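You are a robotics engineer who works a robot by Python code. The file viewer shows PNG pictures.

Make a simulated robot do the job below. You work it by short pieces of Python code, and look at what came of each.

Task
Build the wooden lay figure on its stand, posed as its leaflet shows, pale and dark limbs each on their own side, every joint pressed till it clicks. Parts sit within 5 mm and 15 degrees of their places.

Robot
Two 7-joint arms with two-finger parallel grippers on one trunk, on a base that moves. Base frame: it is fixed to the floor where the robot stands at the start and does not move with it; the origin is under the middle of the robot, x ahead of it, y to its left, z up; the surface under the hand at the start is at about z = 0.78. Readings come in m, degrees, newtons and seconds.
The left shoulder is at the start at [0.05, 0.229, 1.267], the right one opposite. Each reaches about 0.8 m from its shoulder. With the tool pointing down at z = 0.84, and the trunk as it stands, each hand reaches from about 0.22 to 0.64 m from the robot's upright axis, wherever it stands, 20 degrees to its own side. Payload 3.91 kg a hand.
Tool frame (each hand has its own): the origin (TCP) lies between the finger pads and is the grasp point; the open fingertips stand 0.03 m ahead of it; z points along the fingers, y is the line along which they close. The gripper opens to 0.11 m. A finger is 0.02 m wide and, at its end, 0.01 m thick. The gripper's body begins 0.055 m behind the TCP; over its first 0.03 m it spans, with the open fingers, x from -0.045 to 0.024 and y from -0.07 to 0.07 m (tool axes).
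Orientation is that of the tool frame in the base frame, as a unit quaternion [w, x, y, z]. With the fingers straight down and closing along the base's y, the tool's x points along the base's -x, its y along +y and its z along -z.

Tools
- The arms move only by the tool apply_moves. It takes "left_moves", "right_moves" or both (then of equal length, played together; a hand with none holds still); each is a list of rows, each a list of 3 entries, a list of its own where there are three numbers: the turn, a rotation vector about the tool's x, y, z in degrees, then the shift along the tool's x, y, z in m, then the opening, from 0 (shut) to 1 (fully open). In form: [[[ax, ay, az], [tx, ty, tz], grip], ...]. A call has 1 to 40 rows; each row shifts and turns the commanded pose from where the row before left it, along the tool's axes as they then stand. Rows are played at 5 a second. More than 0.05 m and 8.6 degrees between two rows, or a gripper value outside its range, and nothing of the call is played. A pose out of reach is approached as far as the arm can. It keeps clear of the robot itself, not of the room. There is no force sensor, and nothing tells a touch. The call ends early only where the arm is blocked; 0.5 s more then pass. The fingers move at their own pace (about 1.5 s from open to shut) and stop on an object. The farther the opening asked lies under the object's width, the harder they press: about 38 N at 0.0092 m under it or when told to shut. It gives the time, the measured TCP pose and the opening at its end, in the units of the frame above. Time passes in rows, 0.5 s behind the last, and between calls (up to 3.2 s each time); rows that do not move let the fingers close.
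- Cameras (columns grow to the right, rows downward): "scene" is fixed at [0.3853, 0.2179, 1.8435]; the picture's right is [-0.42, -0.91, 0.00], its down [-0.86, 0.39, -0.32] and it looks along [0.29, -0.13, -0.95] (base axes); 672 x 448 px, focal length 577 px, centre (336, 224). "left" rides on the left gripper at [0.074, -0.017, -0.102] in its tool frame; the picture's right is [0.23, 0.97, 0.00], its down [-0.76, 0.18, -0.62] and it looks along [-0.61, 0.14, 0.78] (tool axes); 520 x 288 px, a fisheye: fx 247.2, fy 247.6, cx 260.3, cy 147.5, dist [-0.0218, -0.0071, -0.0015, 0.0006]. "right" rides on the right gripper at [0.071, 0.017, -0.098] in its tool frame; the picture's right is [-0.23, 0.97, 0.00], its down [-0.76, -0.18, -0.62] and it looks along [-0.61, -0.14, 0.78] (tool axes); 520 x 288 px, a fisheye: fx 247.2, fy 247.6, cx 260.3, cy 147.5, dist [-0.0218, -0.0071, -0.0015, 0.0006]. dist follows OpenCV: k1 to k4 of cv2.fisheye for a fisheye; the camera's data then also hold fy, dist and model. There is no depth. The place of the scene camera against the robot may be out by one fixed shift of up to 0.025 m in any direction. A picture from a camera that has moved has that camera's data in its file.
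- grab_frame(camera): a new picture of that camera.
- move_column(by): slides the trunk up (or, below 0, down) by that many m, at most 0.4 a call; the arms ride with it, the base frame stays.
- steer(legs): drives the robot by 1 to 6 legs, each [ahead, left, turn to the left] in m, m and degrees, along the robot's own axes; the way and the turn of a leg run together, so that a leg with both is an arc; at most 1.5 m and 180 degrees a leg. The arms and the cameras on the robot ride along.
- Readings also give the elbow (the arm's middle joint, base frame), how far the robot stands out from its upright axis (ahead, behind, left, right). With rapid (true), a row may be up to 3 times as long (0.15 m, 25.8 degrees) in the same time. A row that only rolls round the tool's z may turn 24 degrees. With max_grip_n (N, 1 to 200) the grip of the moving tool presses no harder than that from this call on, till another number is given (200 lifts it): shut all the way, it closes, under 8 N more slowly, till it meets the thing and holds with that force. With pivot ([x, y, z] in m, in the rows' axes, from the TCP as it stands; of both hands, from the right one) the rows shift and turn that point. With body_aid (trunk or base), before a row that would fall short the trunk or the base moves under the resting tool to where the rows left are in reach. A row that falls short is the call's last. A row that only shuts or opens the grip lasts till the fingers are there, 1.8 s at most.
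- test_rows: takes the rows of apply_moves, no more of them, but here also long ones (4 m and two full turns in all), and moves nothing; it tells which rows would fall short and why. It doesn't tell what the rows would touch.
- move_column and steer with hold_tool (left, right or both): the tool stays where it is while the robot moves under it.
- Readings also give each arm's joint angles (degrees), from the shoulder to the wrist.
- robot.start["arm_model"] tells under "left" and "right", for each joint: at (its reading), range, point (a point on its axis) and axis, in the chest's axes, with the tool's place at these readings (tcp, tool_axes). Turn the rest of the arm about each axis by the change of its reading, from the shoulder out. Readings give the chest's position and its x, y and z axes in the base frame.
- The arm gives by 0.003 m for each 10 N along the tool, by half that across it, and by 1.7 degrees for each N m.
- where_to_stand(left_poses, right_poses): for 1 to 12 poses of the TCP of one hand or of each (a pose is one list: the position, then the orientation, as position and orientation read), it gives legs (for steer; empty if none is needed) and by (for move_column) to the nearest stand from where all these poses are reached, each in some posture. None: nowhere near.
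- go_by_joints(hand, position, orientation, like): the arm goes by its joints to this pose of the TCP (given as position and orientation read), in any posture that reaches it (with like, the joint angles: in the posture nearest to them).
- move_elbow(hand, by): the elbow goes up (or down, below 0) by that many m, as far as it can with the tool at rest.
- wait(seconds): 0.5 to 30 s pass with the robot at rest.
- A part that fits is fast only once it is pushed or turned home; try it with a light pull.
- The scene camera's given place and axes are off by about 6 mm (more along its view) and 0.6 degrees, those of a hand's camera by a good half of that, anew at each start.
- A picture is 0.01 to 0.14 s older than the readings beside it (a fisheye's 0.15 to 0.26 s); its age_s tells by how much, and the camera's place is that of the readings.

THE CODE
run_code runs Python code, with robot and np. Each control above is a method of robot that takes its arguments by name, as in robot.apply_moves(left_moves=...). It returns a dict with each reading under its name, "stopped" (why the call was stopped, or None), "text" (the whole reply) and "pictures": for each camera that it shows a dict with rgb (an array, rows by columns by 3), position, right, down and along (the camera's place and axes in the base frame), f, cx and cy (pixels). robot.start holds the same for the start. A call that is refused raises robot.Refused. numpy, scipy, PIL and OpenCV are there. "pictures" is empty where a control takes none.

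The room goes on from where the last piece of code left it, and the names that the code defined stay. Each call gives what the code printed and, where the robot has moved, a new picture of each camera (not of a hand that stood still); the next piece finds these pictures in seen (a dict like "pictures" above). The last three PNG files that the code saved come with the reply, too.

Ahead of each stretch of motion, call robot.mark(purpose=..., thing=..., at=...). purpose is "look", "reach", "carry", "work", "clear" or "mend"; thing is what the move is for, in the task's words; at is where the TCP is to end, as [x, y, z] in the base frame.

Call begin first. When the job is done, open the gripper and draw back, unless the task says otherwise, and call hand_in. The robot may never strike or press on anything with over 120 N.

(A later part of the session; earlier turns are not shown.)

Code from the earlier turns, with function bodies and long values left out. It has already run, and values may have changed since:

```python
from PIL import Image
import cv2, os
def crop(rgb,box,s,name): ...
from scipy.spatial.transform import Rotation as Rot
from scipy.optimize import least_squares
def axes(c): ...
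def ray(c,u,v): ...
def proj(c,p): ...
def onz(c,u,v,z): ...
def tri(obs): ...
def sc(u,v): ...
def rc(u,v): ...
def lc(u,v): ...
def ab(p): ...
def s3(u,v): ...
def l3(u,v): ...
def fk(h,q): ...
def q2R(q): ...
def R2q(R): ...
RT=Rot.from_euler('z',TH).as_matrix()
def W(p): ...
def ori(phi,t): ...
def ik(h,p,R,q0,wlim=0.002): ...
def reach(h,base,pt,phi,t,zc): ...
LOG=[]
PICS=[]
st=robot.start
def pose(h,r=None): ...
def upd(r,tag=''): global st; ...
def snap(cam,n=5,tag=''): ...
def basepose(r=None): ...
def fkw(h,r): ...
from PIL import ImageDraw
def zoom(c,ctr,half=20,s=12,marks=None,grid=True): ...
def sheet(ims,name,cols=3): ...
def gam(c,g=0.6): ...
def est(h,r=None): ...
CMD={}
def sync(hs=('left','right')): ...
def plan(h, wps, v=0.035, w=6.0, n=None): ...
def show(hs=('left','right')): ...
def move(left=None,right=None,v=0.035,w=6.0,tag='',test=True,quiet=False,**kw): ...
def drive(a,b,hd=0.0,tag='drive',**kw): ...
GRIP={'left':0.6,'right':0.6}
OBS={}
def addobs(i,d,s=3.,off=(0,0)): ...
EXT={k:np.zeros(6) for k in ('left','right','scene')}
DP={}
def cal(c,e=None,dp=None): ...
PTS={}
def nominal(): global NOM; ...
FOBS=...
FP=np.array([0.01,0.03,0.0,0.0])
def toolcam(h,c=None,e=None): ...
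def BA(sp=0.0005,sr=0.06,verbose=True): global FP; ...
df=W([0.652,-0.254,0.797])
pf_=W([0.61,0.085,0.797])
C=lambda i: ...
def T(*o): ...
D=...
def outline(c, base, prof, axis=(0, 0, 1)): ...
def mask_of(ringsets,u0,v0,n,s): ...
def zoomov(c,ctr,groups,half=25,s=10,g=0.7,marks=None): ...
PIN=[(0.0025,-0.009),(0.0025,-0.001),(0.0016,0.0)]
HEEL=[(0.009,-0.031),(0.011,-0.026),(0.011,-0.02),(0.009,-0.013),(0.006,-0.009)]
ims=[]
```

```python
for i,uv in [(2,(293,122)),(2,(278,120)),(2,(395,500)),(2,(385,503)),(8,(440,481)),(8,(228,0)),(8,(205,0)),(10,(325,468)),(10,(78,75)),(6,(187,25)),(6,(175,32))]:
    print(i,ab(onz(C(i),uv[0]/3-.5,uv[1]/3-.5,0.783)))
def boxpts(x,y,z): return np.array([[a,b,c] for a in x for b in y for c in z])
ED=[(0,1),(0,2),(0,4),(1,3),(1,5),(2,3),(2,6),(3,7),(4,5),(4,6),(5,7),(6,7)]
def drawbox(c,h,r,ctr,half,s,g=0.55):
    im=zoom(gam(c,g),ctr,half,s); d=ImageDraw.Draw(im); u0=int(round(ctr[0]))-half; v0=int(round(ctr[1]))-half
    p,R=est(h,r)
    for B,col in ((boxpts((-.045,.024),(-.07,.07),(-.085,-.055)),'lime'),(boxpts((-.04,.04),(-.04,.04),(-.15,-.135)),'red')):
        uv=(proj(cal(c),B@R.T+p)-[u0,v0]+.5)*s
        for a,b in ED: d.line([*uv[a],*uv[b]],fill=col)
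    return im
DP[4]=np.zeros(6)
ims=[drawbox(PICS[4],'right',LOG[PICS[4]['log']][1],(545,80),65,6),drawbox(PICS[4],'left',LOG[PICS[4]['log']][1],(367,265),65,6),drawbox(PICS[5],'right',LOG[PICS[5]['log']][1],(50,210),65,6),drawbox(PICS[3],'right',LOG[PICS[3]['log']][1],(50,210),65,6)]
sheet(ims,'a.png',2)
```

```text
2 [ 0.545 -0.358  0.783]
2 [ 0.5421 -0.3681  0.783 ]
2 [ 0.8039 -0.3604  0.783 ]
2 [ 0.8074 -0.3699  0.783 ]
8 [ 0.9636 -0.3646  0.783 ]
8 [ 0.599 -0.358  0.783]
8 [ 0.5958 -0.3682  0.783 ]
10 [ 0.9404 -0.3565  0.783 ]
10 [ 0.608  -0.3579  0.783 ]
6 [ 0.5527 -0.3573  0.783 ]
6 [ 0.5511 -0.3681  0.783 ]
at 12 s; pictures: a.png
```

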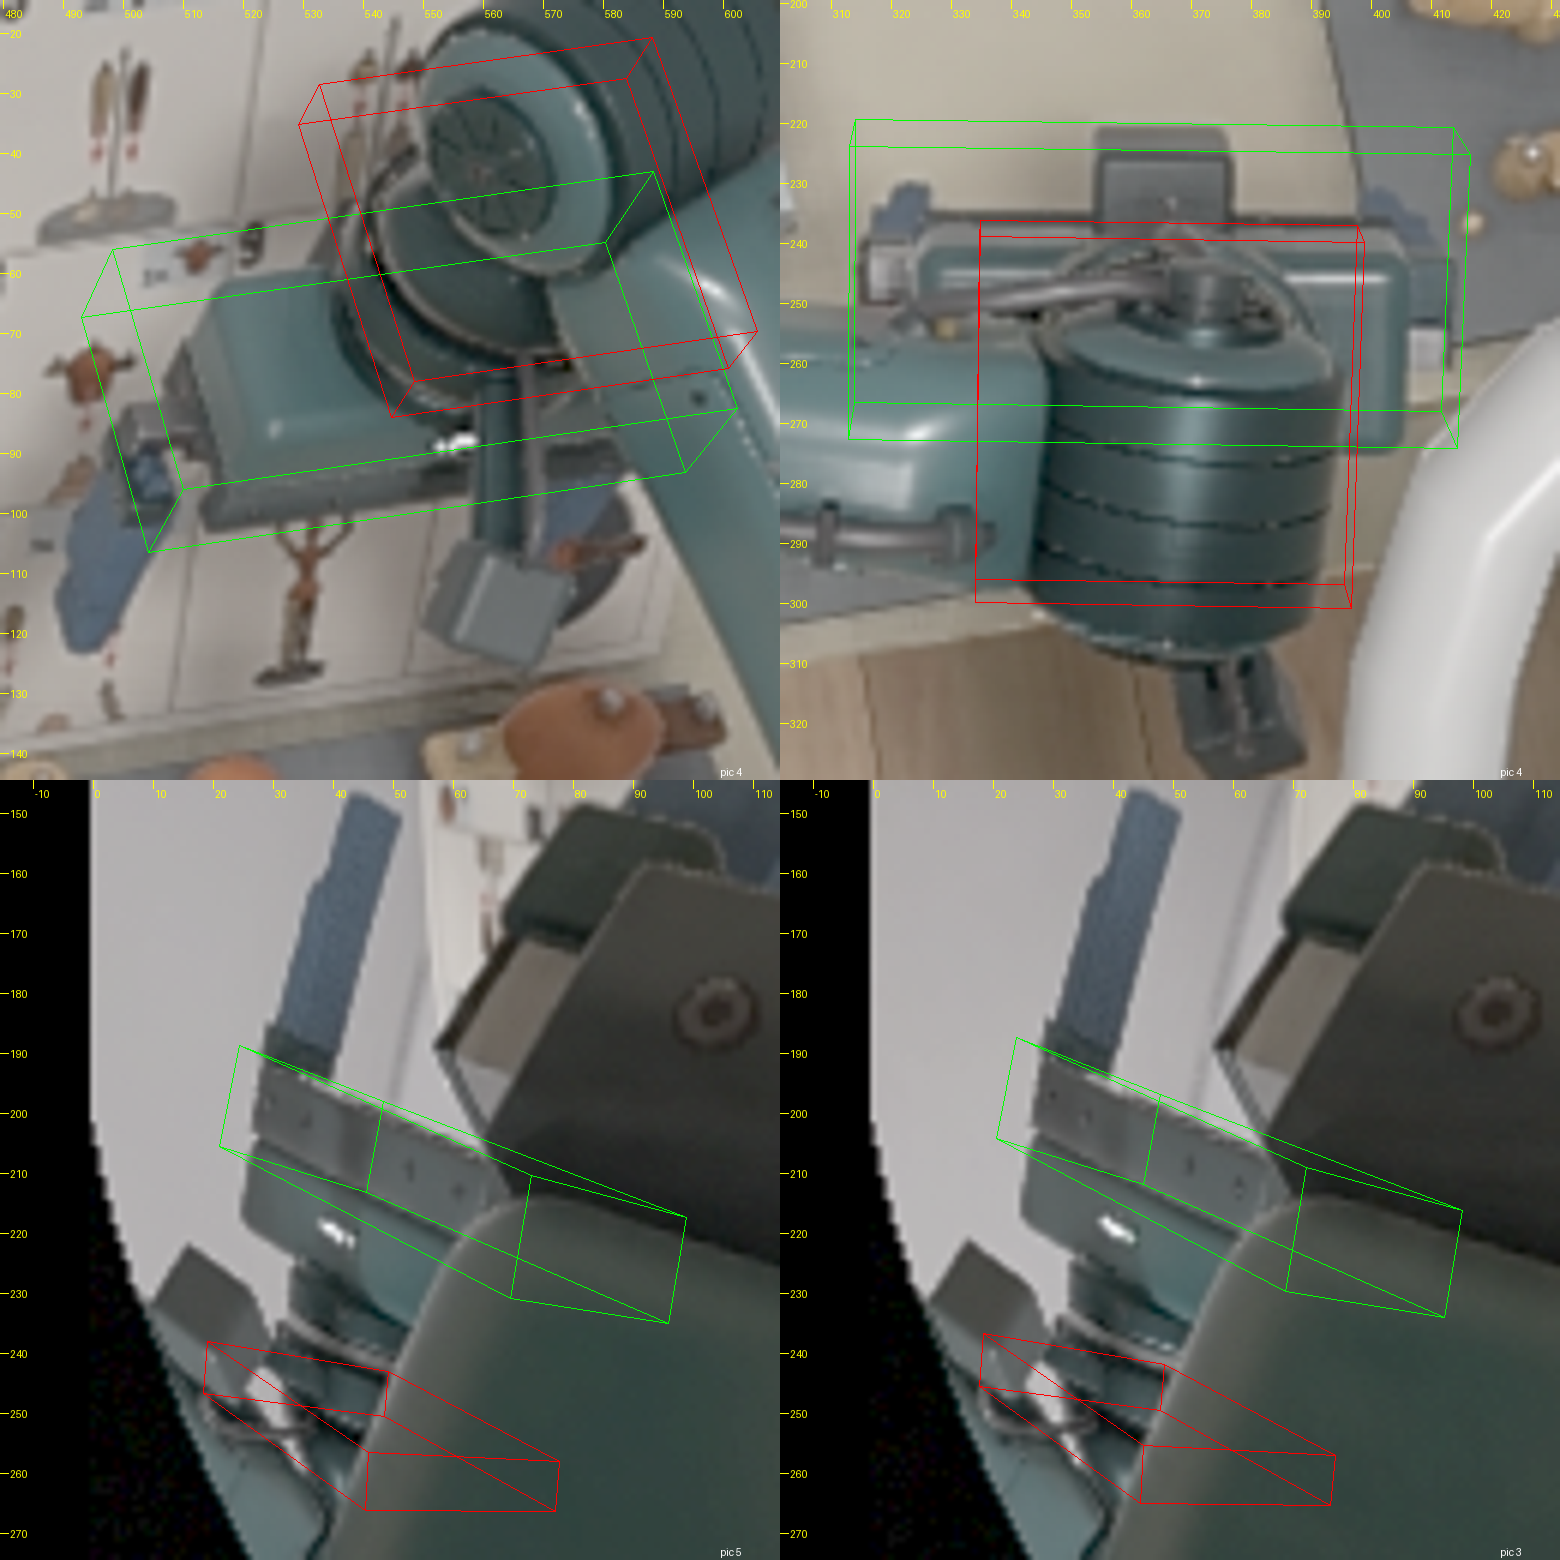

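```python
Cs=cal(PICS[0])
for uv in [(500+133/4,200+372/4),(500+190/4,200+590/4),(500+228/4,200+662/4),(500+318/4,200+985/4)]:
    print('floor',ab(onz(Cs,uv[0]-.5,uv[1]-.5,0.0)))
for z in (0.06,0.08,0.1,0.12): print(z,[ab(onz(Cs,500+x/4-.5,200+y/4-.5,z)) for x,y in [(192,345),(246,565)]])
ims=[zoom(gam(PICS[i],1.5),uv,45,8) for i,uv in [(8,(140,185)),(10,(105,180)),(7,(35,195)),(6,(125,170))]]
for k in range(4):
    a=np.array(ims[k]).astype(float); ims[k]=Image.fromarray(np.clip((a-60)*2.2,0,255).astype(np.uint8))
sheet(ims,'a.png',2)
```

```text
floor [ 0.5693 -0.3685  0.    ]
floor [ 0.3951 -0.3659  0.    ]
floor [ 0.3374 -0.3797  0.    ]
floor [ 0.1009 -0.3797  0.    ]
0.06 [array([ 0.574, -0.397,  0.06 ]), array([ 0.4034, -0.3904,  0.06  ])]
0.08 [array([ 0.571 , -0.3889,  0.08  ]), array([ 0.4024, -0.3824,  0.08  ])]
0.1 [array([ 0.5681, -0.3808,  0.1   ]), array([ 0.4014, -0.3744,  0.1   ])]
0.12 [array([ 0.5651, -0.3727,  0.12  ]), array([ 0.4003, -0.3663,  0.12  ])]
at 12 s; pictures: a.png
```

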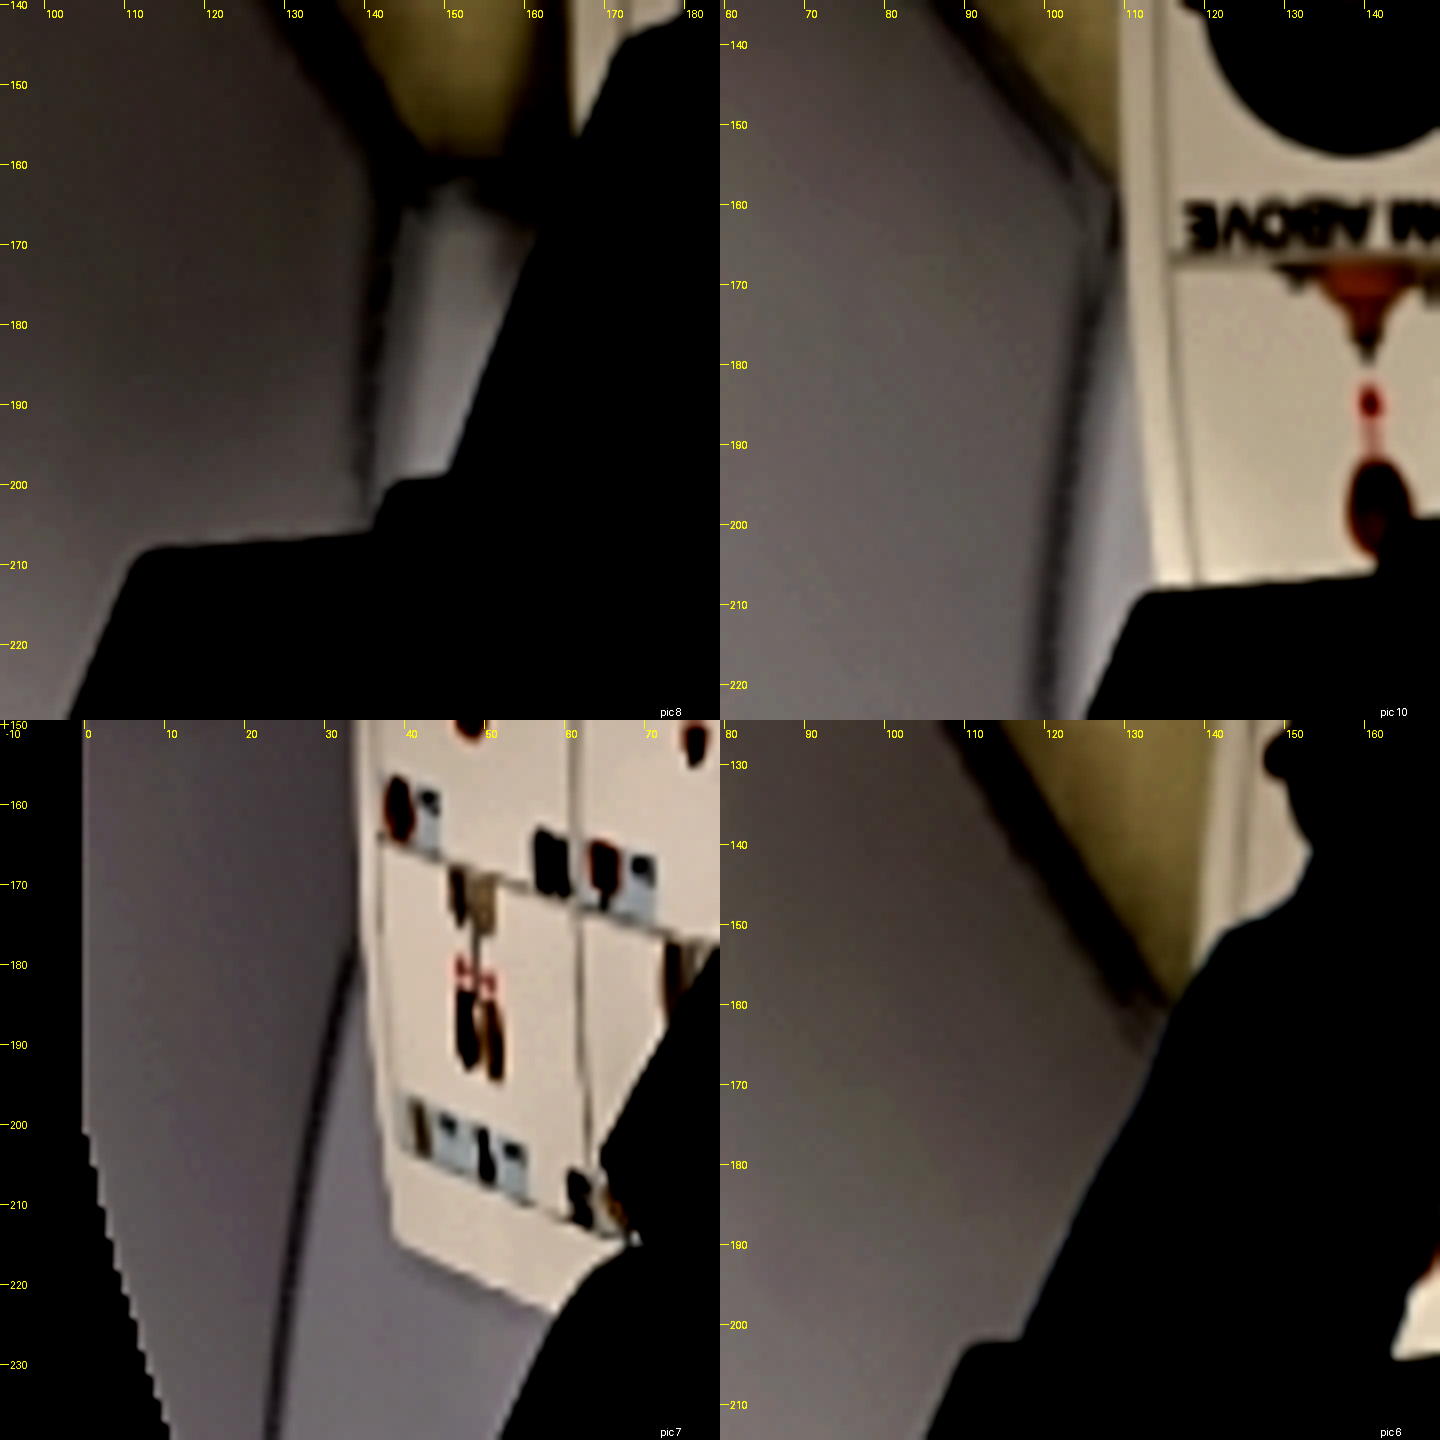

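```python
PIN=[(0.0026,-0.008),(0.0026,0),(0.0022,0.0013),(0.0013,0.0022),(0,0.0026)]
Z0=0.786
def P0(n): p=PTS[n].copy(); p[2]=Z0; return p
PROF=dict(shin=[(0.0058,0),(0.0065,0.01),(0.0098,0.05),(0.0095,0.062),(0.0075,0.072),(0.006,0.074)],
 thigh=[(0.008,0),(0.009,0.008),(0.0135,0.052),(0.013,0.063),(0.010,0.071),(0.007,0.073)],
 knee=[(0.006,0),(0.0095,0.004),(0.0112,0.0105),(0.0095,0.017),(0.006,0.021)],
 neck=[(0.0075,0),(0.0075,0.018),(0.006,0.02)],
 waist=[(0.013,0),(0.0165,0.005),(0.0175,0.0125),(0.0165,0.02),(0.013,0.025)])
ims=[]
for n,k,ids,hf in (('pshin','shin',(7,10),45),('pthigh','thigh',(10,7),45),('dshin','shin',(7,8),45),('pknee','knee',(10,8),15),('dknee','knee',(8,10),15),('waist','waist',(2,7),22)):
    for i in ids:
        b=P0(n); ims.append(zoomov(PICS[i],proj(C(i),(b+PTS[n])/2),[[outline(C(i),PTS[n],PIN)],[outline(C(i),b,PROF[k])]],hf,int(round(190/hf)),0.6))
sheet(ims,'a.png',4)
ims=[zoom(gam(PICS[i],0.55),uv,30,8) for i,uv in [(2,(172,72)),(4,(596,205)),(10,(90,15)),(5,(28,42)),(1,(30,30)),(8,(170,20))]]
sheet(ims,'b.png',3)
```

```text
at 12 s; pictures: a.png, b.png
```

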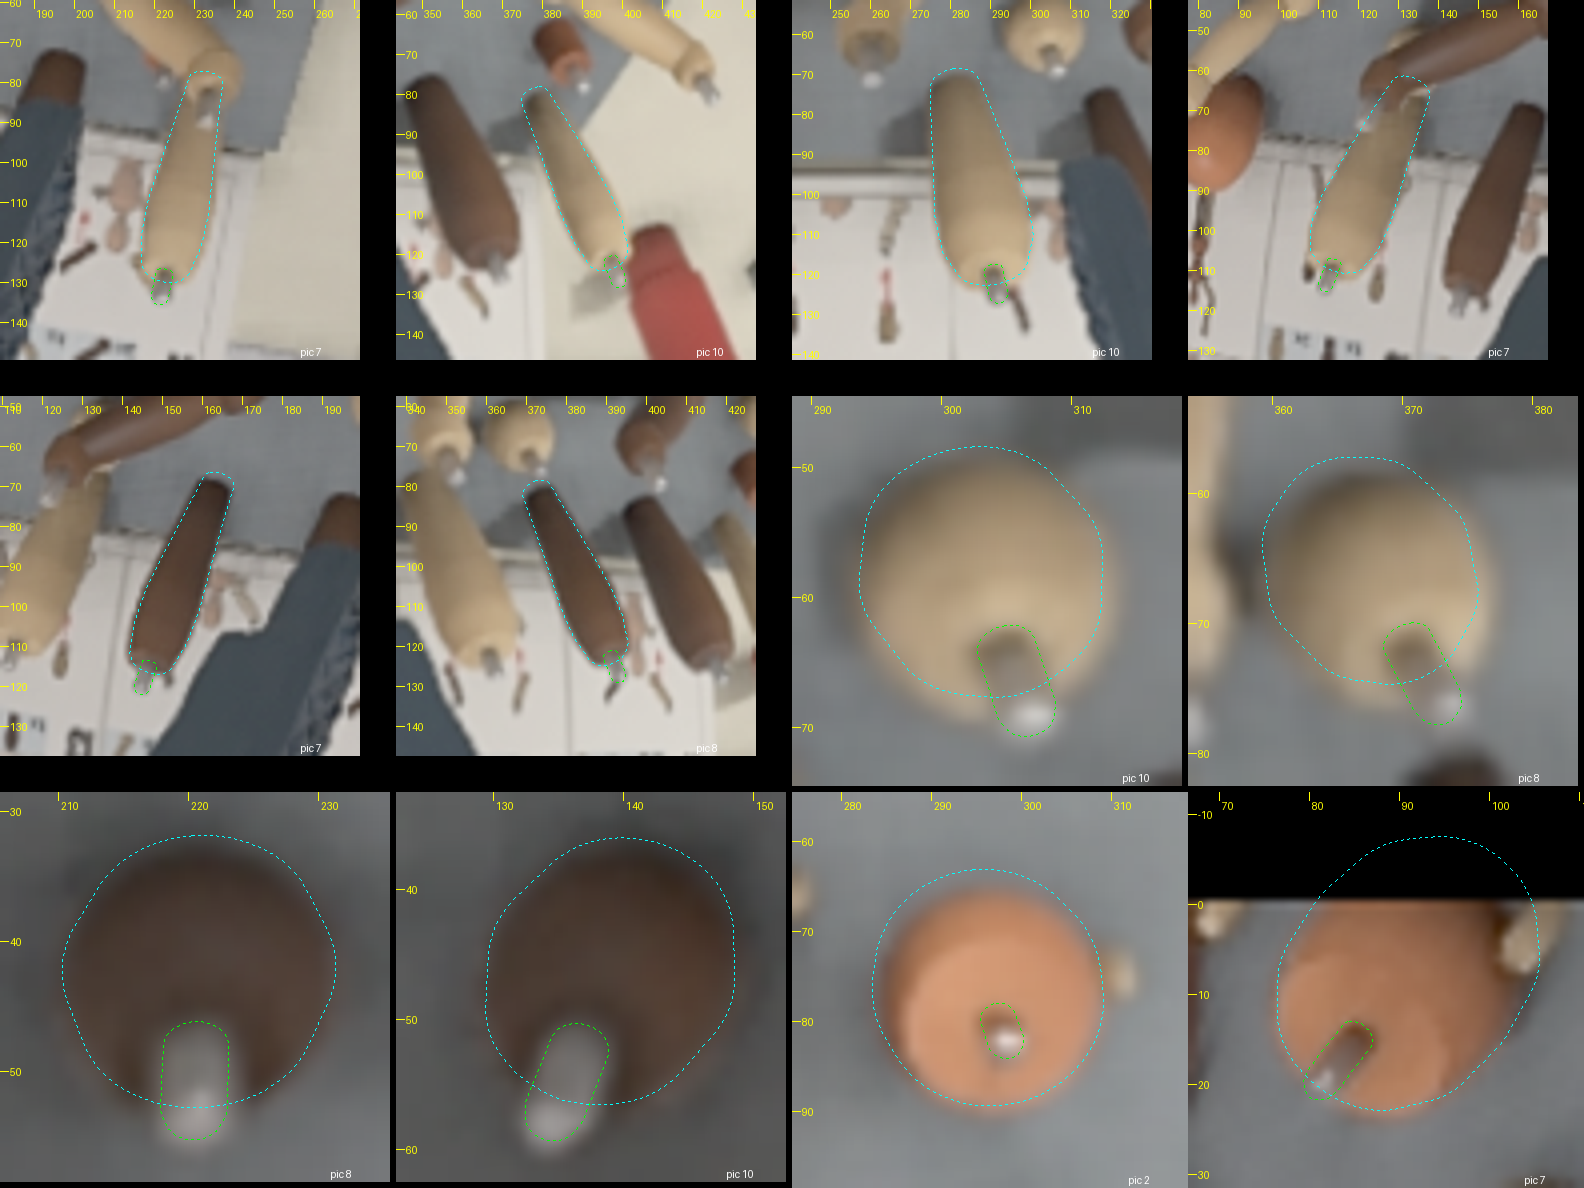

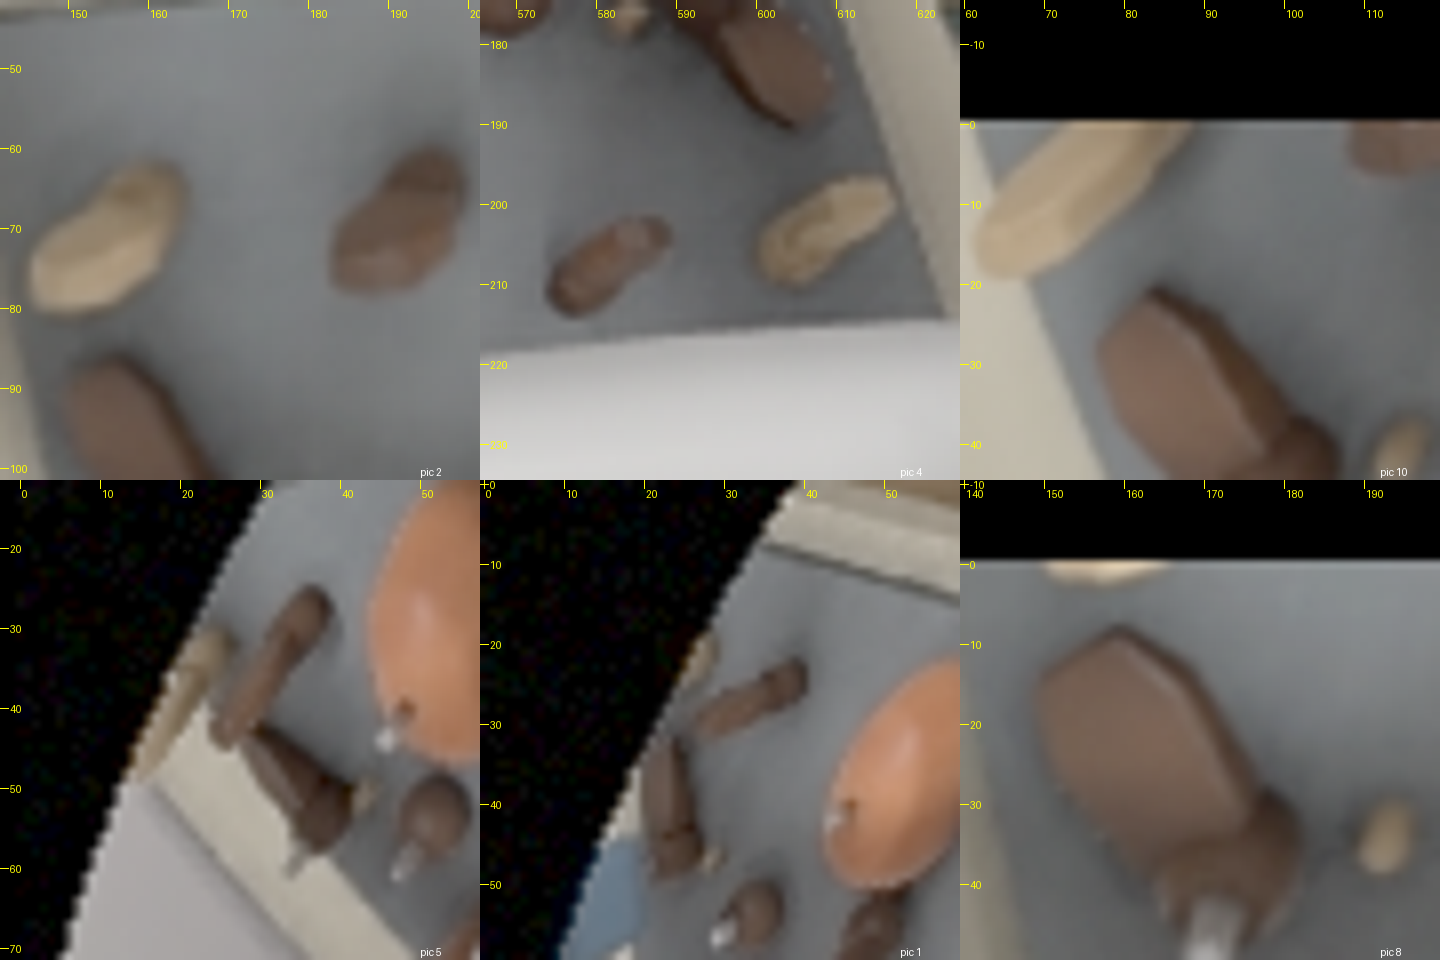

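```python
Z0=0.788
for i,uv in [(2,(378,107)),(2,(368,106.5)),(10,(340.5,114)),(10,(331.5,113)),(10,(322,92)),(2,(356,86.5))]:
    tc=toolcam('right',PICS[i]); d=ray(tc,*uv); p=tc['position']+d*(0.0096-tc['position'][0])/d[0]; print(p-[0,PICS[i]['grip']/2,0])
print('phand base',T((2,160,66.5),(4,604,206),(5,24,33)),'tip',T((2,149,77),(4,614.5,199),(10,66,14)))
print('dhand base',T((2,195,64.5),(4,577.5,210.5),(5,36,27.5),(1,38,24.5)),'tip',T((2,187,75),(4,586.5,203.5),(5,26,43),(1,28,30)))
def s2(x,y): return (0,370+x/5-.5,110+y/5-.5)
def z3(i,x,y): return (i,x/3-.5,y/3-.5)
print('pupper ball',T(z3(7,622,147),z3(10,1149,148),z3(5,497,113),z3(8,1290,184)))
print('dupper ball',T(z3(7,508,129),z3(10,1056,128),z3(5,417,116),z3(8,1225,165)))
print('pfore ball',T(z3(7,314,118),z3(10,828,104),z3(5,290,129),z3(8,1055,135)))
print('dfore ball',T(z3(7,182,113),z3(10,578,105),z3(8,840,111)))
print('head',T(z3(10,667,266),z3(6,704,172),z3(7,257,230),z3(5,268,222)))
```

```text
[ 0.0096  0.014  -0.0007]
[0.0096 0.0087 0.0014]
[ 0.0096  0.0141 -0.0015]
[0.0096 0.0098 0.0009]
[0.0096 0.01   0.026 ]
[0.0096 0.0102 0.0262]
phand base (array([ 0.5963, -0.2479,  0.7951]), np.float64(0.5)) tip (array([ 0.5985, -0.2542,  0.8245]), np.float64(0.9))
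dhand base (array([ 0.5958, -0.1962,  0.7937]), np.float64(0.6)) tip (array([ 0.5976, -0.1983,  0.8287]), np.float64(0.6))
pupper ball (array([0.6602, 0.083 , 0.7986]), np.float64(0.4))
dupper ball (array([0.6592, 0.0371, 0.7984]), np.float64(0.3))
pfore ball (array([ 0.6595, -0.0528,  0.7995]), np.float64(0.7))
dfore ball (array([ 0.6598, -0.1379,  0.798 ]), np.float64(0.8))
head (array([ 0.7286, -0.1076,  0.8134]), np.float64(0.8))
at 12 s; pictures: none, as the robot has not moved
```

```python
def gridbox(x,y,z,d=0.004):
    g=[np.linspace(a,b,max(2,int(np.ceil((b-a)/d))+1)) for a,b in (x,y,z)]
    X=np.stack(np.meshgrid(*g,indexing='ij'),-1); m=np.zeros(X.shape[:3],bool)
    m[[0,-1]]=True; m[:,[0,-1]]=True; m[:,:,[0,-1]]=True
    return X[m]
def gripper_pts(h,w):
    G={}
    f=np.vstack([gridbox((-.01,.01),(w/2+.001,w/2+.0105),(0,.0295),.002),gridbox((-.0115,.0115),(w/2+.001,w/2+.0155),(-.045,0.001),.003),gridbox((-.016,.016),(w/2,w/2+.02),(-.055,-.045))])
    G['finger']=np.vstack([f,f*[1,-1,1]])
    G['body']=np.vstack([gridbox((-.024,.024),(-.062,.062),(-.125,-.055),.005),gridbox((-.045,-.024),(-.016,.016),(-.08,-.055),.003)])
    th=np.linspace(0,2*np.pi,40); G['wrist']=np.vstack([np.c_[.04*np.cos(th),.04*np.sin(th),np.full(40,z)] for z in np.arange(-.165,-.124,.008)]+[np.c_[.052*np.cos(th)*np.cos(e),.052*np.sin(th)*np.cos(e),np.full(40,-.19+.052*np.sin(e))] for e in np.linspace(-1.4,1.4,13)])
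    p,A=NOM[h]; cb=gridbox((-.016,.016),(-.016,.016),(-.034,0.004))@A.T+p
    e=np.array([.035,p[1]*.4,-.15]); s0=p-A[:,2]*.03
    G['camera']=np.vstack([cb]+[gridbox((-.008,.008),(-.008,.008),(-.008,.008),.008)+s0+(e-s0)*u for u in np.linspace(0,1,7)])
    return G
def cap(a,b,r): return (np.array(a,float),np.array(b,float),r)
def vcap(xy,z0,z1,r): return cap([xy[0],xy[1],z0],[xy[0],xy[1],z1],r)
Q={n:ab(p) for n,p in PTS.items()}
BALL=dict(pupper=np.array([.6598,.083,.7985]),dupper=np.array([.6596,.0372,.7985]),pfore=np.array([.6603,-.0525,.7985]),dfore=np.array([.6604,-.1375,.7985]))
def pin(q): return vcap(q,q[2]-.008,q[2],.0027)
OB={}
for n in ('pshin','dshin'): OB[n]=[vcap(Q[n],.79,.83,.008),vcap(Q[n],.835,.851,.0102),pin(Q[n])]
for n in ('pthigh','dthigh'): OB[n]=[vcap(Q[n],.79,.82,.011),vcap(Q[n],.83,.848,.0138),pin(Q[n])]
for n in ('pknee','dknee'): OB[n]=[vcap(Q[n],.798,.798,.0112),pin(Q[n])]
OB['neck']=[vcap(Q['neck'],.79,.801,.008),pin(Q['neck'])]
OB['waist']=[vcap(Q['waist'],.799,.80,.018),pin(Q['waist'])]
for n in BALL: e=Q[n]-[0,0,.016]; OB[n]=[cap(BALL[n],BALL[n],.0108),cap(BALL[n],e,.0085),cap(e,e,.009),pin(Q[n])]
OB['head']=[vcap((.7286,-.1076),.806,.82,.0175)]
OB['chest']=[vcap(Q['chn']+[0,.008,0],.80,.83,.02),vcap(Q['chn']-[0,.008,0],.80,.83,.02),cap(Q['chp']+[0,.005,-.014],Q['chd']+[0,-.005,-.014],.011),pin(Q['chn']),pin(Q['chp']),pin(Q['chd'])]
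OB['pelvis']=[cap(Q['pelvis']+[.017,-.004,-.032],Q['pelvis']+[-.017,.004,-.032],.023),pin(Q['pelvis'])]
OB['phand']=[vcap((.596,-.249),.79,.824,.011)]; OB['dhand']=[vcap((.596,-.197),.79,.824,.011)]
OB['dfoot']=[vcap(Q['dfoot'],.79,.798,.01),cap([.655,-.2535,.792],[.638,-.264,.787],.011),pin(Q['dfoot'])]
OB['pfoot']=[vcap(Q['pfoot'],.79,.798,.01),cap([.6096,.089,.792],[.6098,.069,.787],.011),pin(Q['pfoot'])]
OB['pegs']=[vcap(xy,.79,.7995,.003) for xy in [(.595,.0655),(.595,.112),(.595,.018),(.595,-.04),(.595,-.088),(.596,-.142),(.661,-.228)]]
ROD=np.array([.694,.613]); ZS=0.80
OB['rod']=[vcap(ROD,.79,.995,.0035)]
OB['post']=[vcap((.742,.412),.79,.93,.008)]
OB['bottles']=[vcap(xy,.79,.88,.022) for xy in [(.835,.015),(.85,.53),(.85,.615),(.92,.64)]]
def sd_caps(X,caps):
    best=np.full(len(X),9.)
    for a,b,r in caps:
        d=b-a; t=np.clip((X-a)@d/max(d@d,1e-12),0,1); best=np.minimum(best,np.linalg.norm(X-a-t[:,None]*d,axis=1)-r)
    return best
def clearance(h,p,R,w,skip=(),top=4):
    G=gripper_pts(h,w); out=[]
    for g,X in G.items():
        X=(X@R.T+p)@RT
        out.append((X[:,1].min()+0.38,g,'wall'))
        m=X[:,0]>0.54
        if m.any(): out.append((X[m,2].min()-(Z0 if X[m,1].mean()<.3 else ZS+.005),g,'table'))
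        m=X[:,1]<0.14
        if m.any(): out.append((((0.782+(X[m,2]-.783)*.5-X[m,0])*.894).min(),g,'leaflet'))
        for n,caps in OB.items():
            if n in skip or np.linalg.norm(caps[0][0][:2]-ab(p)[:2])>0.3: continue
            out.append((sd_caps(X,caps).min(),g,n))
    out.sort(); return [(round(float(d)*1000,1),g,n) for d,g,n in out[:top]]
def tcp_for(pt,R,gx=0.0,gz=0.0): return W(pt)-R@np.array([gx,0,gz])
for t in (33,36):
    R=ori(31.5,t); print('dfoot',t,clearance('right',tcp_for(Q['dfoot']-[0,0,.007],R,.001,.029),R,.02,['dfoot']))
    R=ori(0,t); print(' place',clearance('right',tcp_for([ROD[0],ROD[1]-.02,ZS+.021],R,.001,.029),R,.009,[]))
R=ori(0,30); print('pfoot',clearance('left',tcp_for(Q['pfoot']-[0,0,.007],R,.002,.029),R,.02,['pfoot']))
R=ori(-90,30); print(' place',clearance('left',tcp_for([ROD[0],ROD[1]+.02,ZS+.021],R,.002,.029),R,.012,[]))
print(T((1,280+296/7-.5,130+360/7-.5),z3(5,1402,303)),T((1,280+378/7-.5,130+395/7-.5),z3(5,1441,316)),T(z3(5,1476,598),(0,80+178/5-.5,90+552/5-.5)))
```

```text
dfoot 33 [(14.6, 'finger', 'table'), (17.2, 'wrist', 'wall'), (18.6, 'finger', 'phand'), (22.4, 'finger', 'dknee')]
 place [(1.3, 'finger', 'rod'), (4.7, 'body', 'rod'), (10.7, 'finger', 'table'), (48.0, 'wrist', 'rod')]
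dfoot 36 [(12.4, 'wrist', 'wall'), (14.2, 'finger', 'table'), (16.4, 'finger', 'phand'), (21.1, 'body', 'wall')]
 place [(1.5, 'finger', 'rod'), (9.3, 'body', 'rod'), (10.3, 'finger', 'table'), (55.7, 'wrist', 'rod')]
pfoot [(6.1, 'finger', 'pegs'), (16.0, 'finger', 'table'), (31.3, 'finger', 'pupper'), (47.5, 'finger', 'dupper')]
 place [(8.2, 'finger', 'rod'), (11.6, 'finger', 'table'), (17.8, 'body', 'rod'), (57.3, 'wrist', 'rod')]
(array([0.6758, 0.5842, 0.8096]), np.float64(0.2)) (array([0.674 , 0.6222, 0.811 ]), np.float64(0.2)) (array([0.6798, 0.6069, 0.9817]), np.float64(0.8))
at 12 s; pictures: none, as the robot has not moved
```

```python
def pathcheck(h,rows,skip):
    p,R=CMD[h]; worst=(999,)
    for k,(rv,t,g) in enumerate(rows):
        for f in (.5,1):
            pn=p+R@np.array(t)*f; Rn=R@Rot.from_rotvec(np.radians(rv)*f).as_matrix()
            c=clearance(h,pn,Rn,g*.11,skip,1)[0]
            if c[0]<worst[0]: worst=(*c,k)
        p,R=pn,Rn
    return worst
def move(left=None,right=None,v=0.035,w=6.0,tag='',test=True,quiet=False,skip=(),minc=2.0,dry=False,**kw):
    D={h:x for h,x in (('left',left),('right',right)) if x}
    N=max(len(plan(h,x,v,w)[0]) for h,x in D.items())
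    PL={h:plan(h,x,v,w,N) for h,x in D.items()}
    N2=max(len(x[0]) for x in PL.values())
    if N2!=N: PL={h:plan(h,x,v,w,N2) for h,x in D.items()}
    args={h+'_moves':x[0] for h,x in PL.items()}
    if right and ab(np.array(st['chest position']))[1]<0.25: raise RuntimeError('base too near the wall for the right arm')
    if test:
        for h,x in PL.items():
            wc=pathcheck(h,x[0],skip); print(h,'rows',len(x[0]),'min clearance',wc)
            if wc[0]<minc and not dry: raise RuntimeError('too close')
        t=robot.test_rows(**args)
        if 'would fall short' in t['text']:
            print('TEST',t['text'])
            if not dry: raise RuntimeError('unreachable')
    if dry: return
    r=upd(robot.apply_moves(**args,**kw),tag)
    for h,x in PL.items(): CMD[h]=x[1]; GRIP[h]=x[2]
    if r.get('stopped'): print(r['text']); sync()
    if not quiet: show(list(D))
    return r
Rr=ori(31.5,35); Rl=ori(0,30)
gr=tcp_for(Q['dfoot']-[0,0,.007],Rr,.001,.029); gl=tcp_for(Q['pfoot']-[0,0,.007],Rl,.002,.029)
UP=np.array([0,0,1.])
robot.mark(purpose='reach',thing='feet',at=gr.tolist())
move(left=[(gl+UP*.022,Rl,0.2)],right=[(gr+UP*.07+W([0,.02,0]),Rr,0.25),(gr+UP*.022,Rr,0.2)],tag='pre feet')
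print(st['stands out'])
cl,cr=snap('left',8,'prefoot'),snap('right',8,'prefoot')
def marks_for(c,names=None):
    return np.array([proj(cal(c),PTS[n]) for n in (names or PTS)])
def fingermarks(c):
    w=c['grip']/2+FP[2]; return proj(toolcam(c['cam'],c),np.array([[x*FP[0],s*w,FP[1]] for x in (-1,1) for s in (-1,1)]))
sheet([zoom(gam(c,.6),(260,85),60,6,np.vstack([marks_for(c),fingermarks(c)])) for c in (cl,cr)],'a.png',2)
```

```text
left rows 8 min clearance (14.6, 'finger', 'pfoot', 7)
right rows 8 min clearance (14.0, 'wrist', 'wall', 7)
left at [0.5968 0.0975 0.8574] err mm [ 0.1 -0.4  0.8] deg [ 0.1 -0.   0.2] w 0.0224 elbow [0.497 0.388 1.097] q [55.4, -17.0, -102.6, 68.2, 28.9, -80.5, 98.6]
right at [ 0.6496 -0.2547  0.8535] err mm [ 0.7  2.6 -0.7] deg [-0.1  0.1  0.2] w 0.0223 elbow [ 0.283 -0.212  1.09 ] q [1.7, 54.8, -2.8, 68.1, 88.0, -56.3, -61.2]
[0.473, 0.295, 0.295, 0.636]
at 14 s; pictures: scene, right, left, a.png
```

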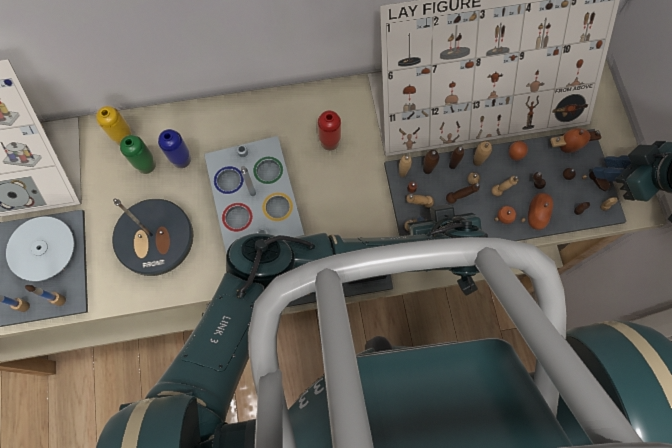

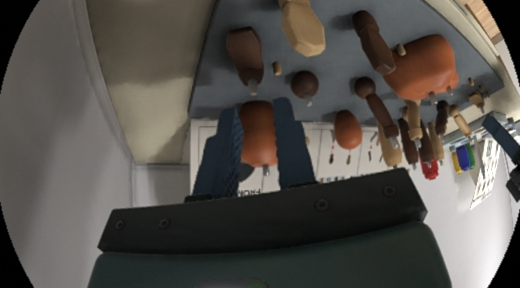

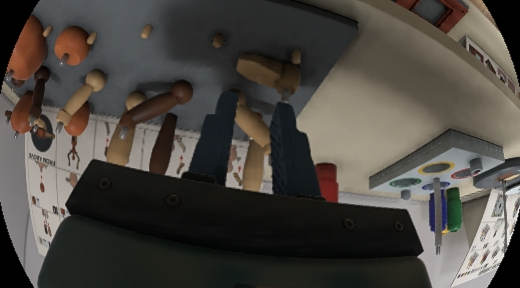

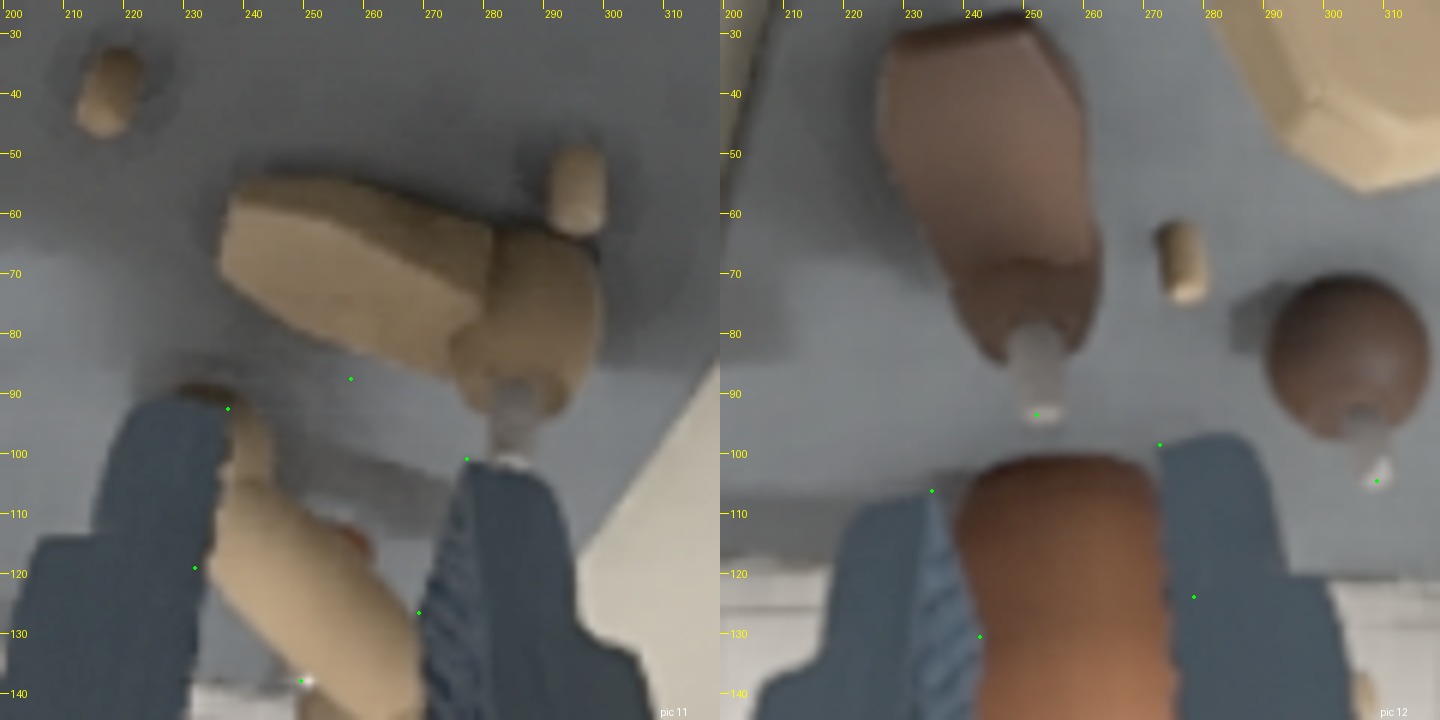

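```python
print(st['chest position'],st['text'][-400:])
def full(c,marks=None,s=3,g=.7,rows=230):
    im=Image.fromarray(gam(c,g)['rgb'][:rows]).resize((520*s,rows*s),Image.BICUBIC); d=ImageDraw.Draw(im)
    if marks is not None:
        for m in marks:
            x,y=(m[0]+.5)*s,(m[1]+.5)*s; d.ellipse([x-1.5,y-1.5,x+1.5,y+1.5],fill=(0,255,0))
    return im
pegs=[W([.5948,.0655,.7986])]
sheet([full(c,np.vstack([marks_for(c),proj(cal(c),pegs)]),rows=170) for c in (PICS[9],cl,cr)],'a.png',1)
zoom(gam(cr,.7),(465,105),35,12,marks_for(cr)).save('b.png')
```

```text
[0.2731, 0.206, 1.2654] -0.2781, 1.0896]
left joints allow a turn about the tool's z of: [280.0, -90.0]
right joints allow a turn about the tool's z of: [230.0, -110.0]
trunk travel left (down, up): [-0.487, 0.016]
robot x, y, heading: [0.2709, 0.2024, -15.2]
stands out: [0.473, 0.295, 0.295, 0.636]
chest position: [0.2731, 0.206, 1.2654]
chest axes: [[0.9653, -0.2611, 0.0], [0.2611, 0.9653, -0.0001], [0.0001, 0.0, 1.0]]
at 14 s; pictures: a.png, b.png
```

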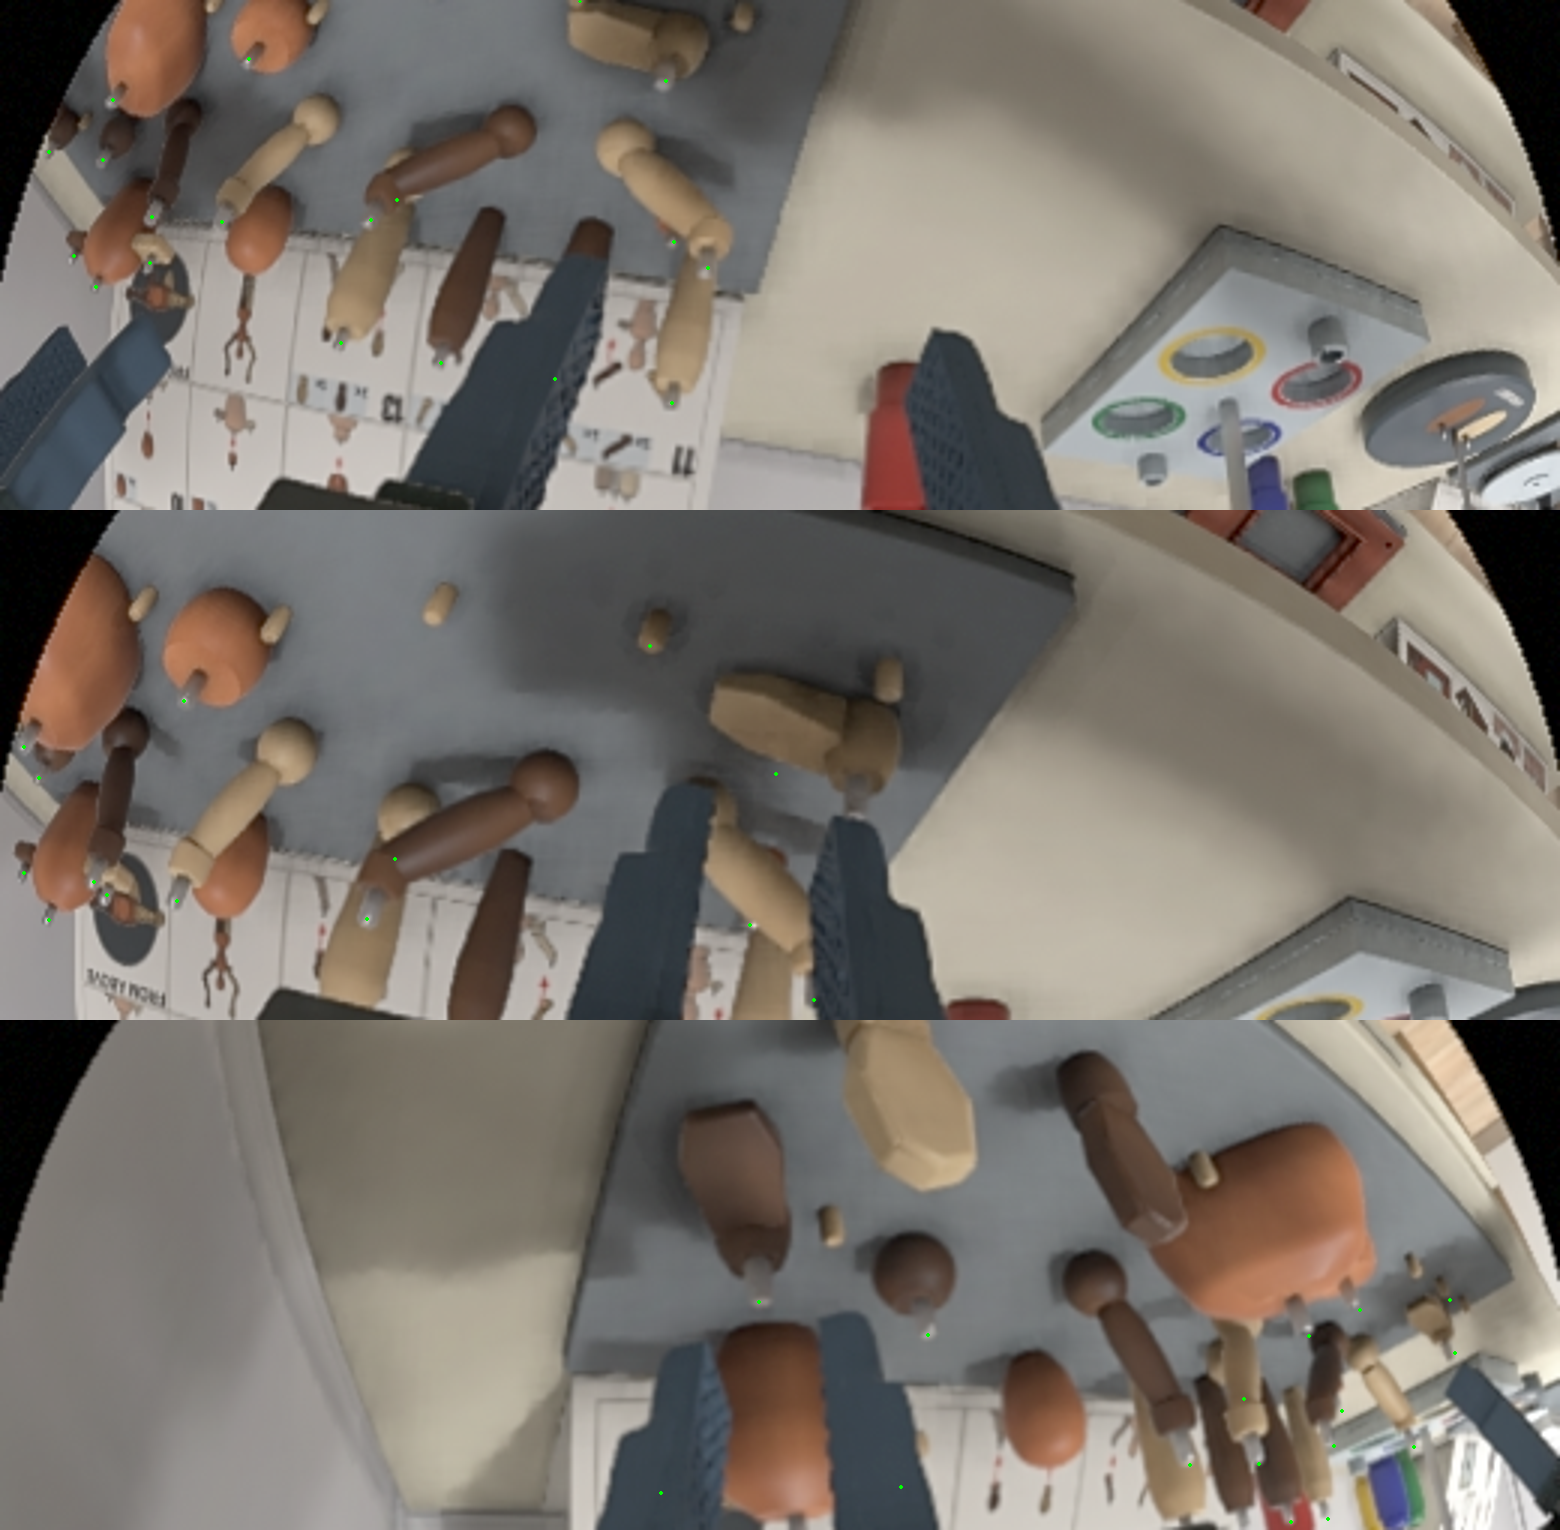

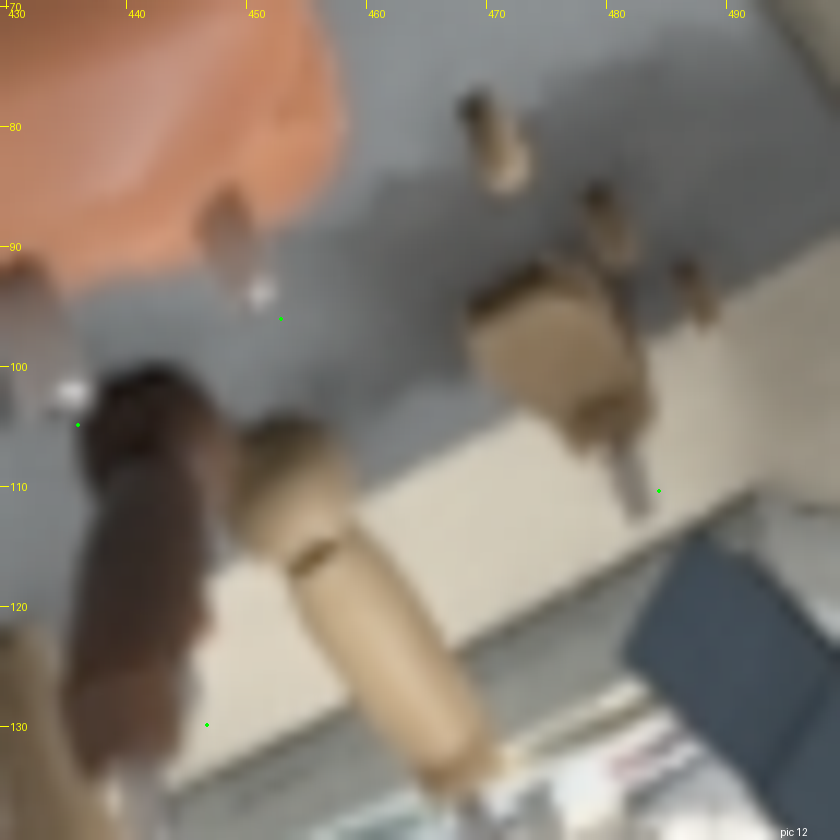

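```python
def tiles(c,names,half=9,s=11,g=.65):
    return [zoom(gam(c,g),proj(cal(c),PTS[n]),half,s,proj(cal(c),PTS[n])) for n in names]
def picksheet(items,name='a.png',half=9,s=11,cols=7,g=.65):
    ims=[]
    for c,n in items:
        uv=proj(cal(c),PTS[n]); im=zoom(gam(c,g),uv,half,s,uv,grid=False); ImageDraw.Draw(im).text((3,3),n,fill='yellow'); ims.append(im)
    sheet(ims,name,cols)
items=[(cl,n) for n in ('waist','pelvis','pfore','dfore','dupper','neck','chn','chd')]+[(cr,n) for n in ('dfoot','dknee','pelvis','waist','dfore','pfore','pupper','pthigh')]
picksheet(items,cols=6,half=10,s=12)
```

```text
at 14 s; pictures: a.png
```

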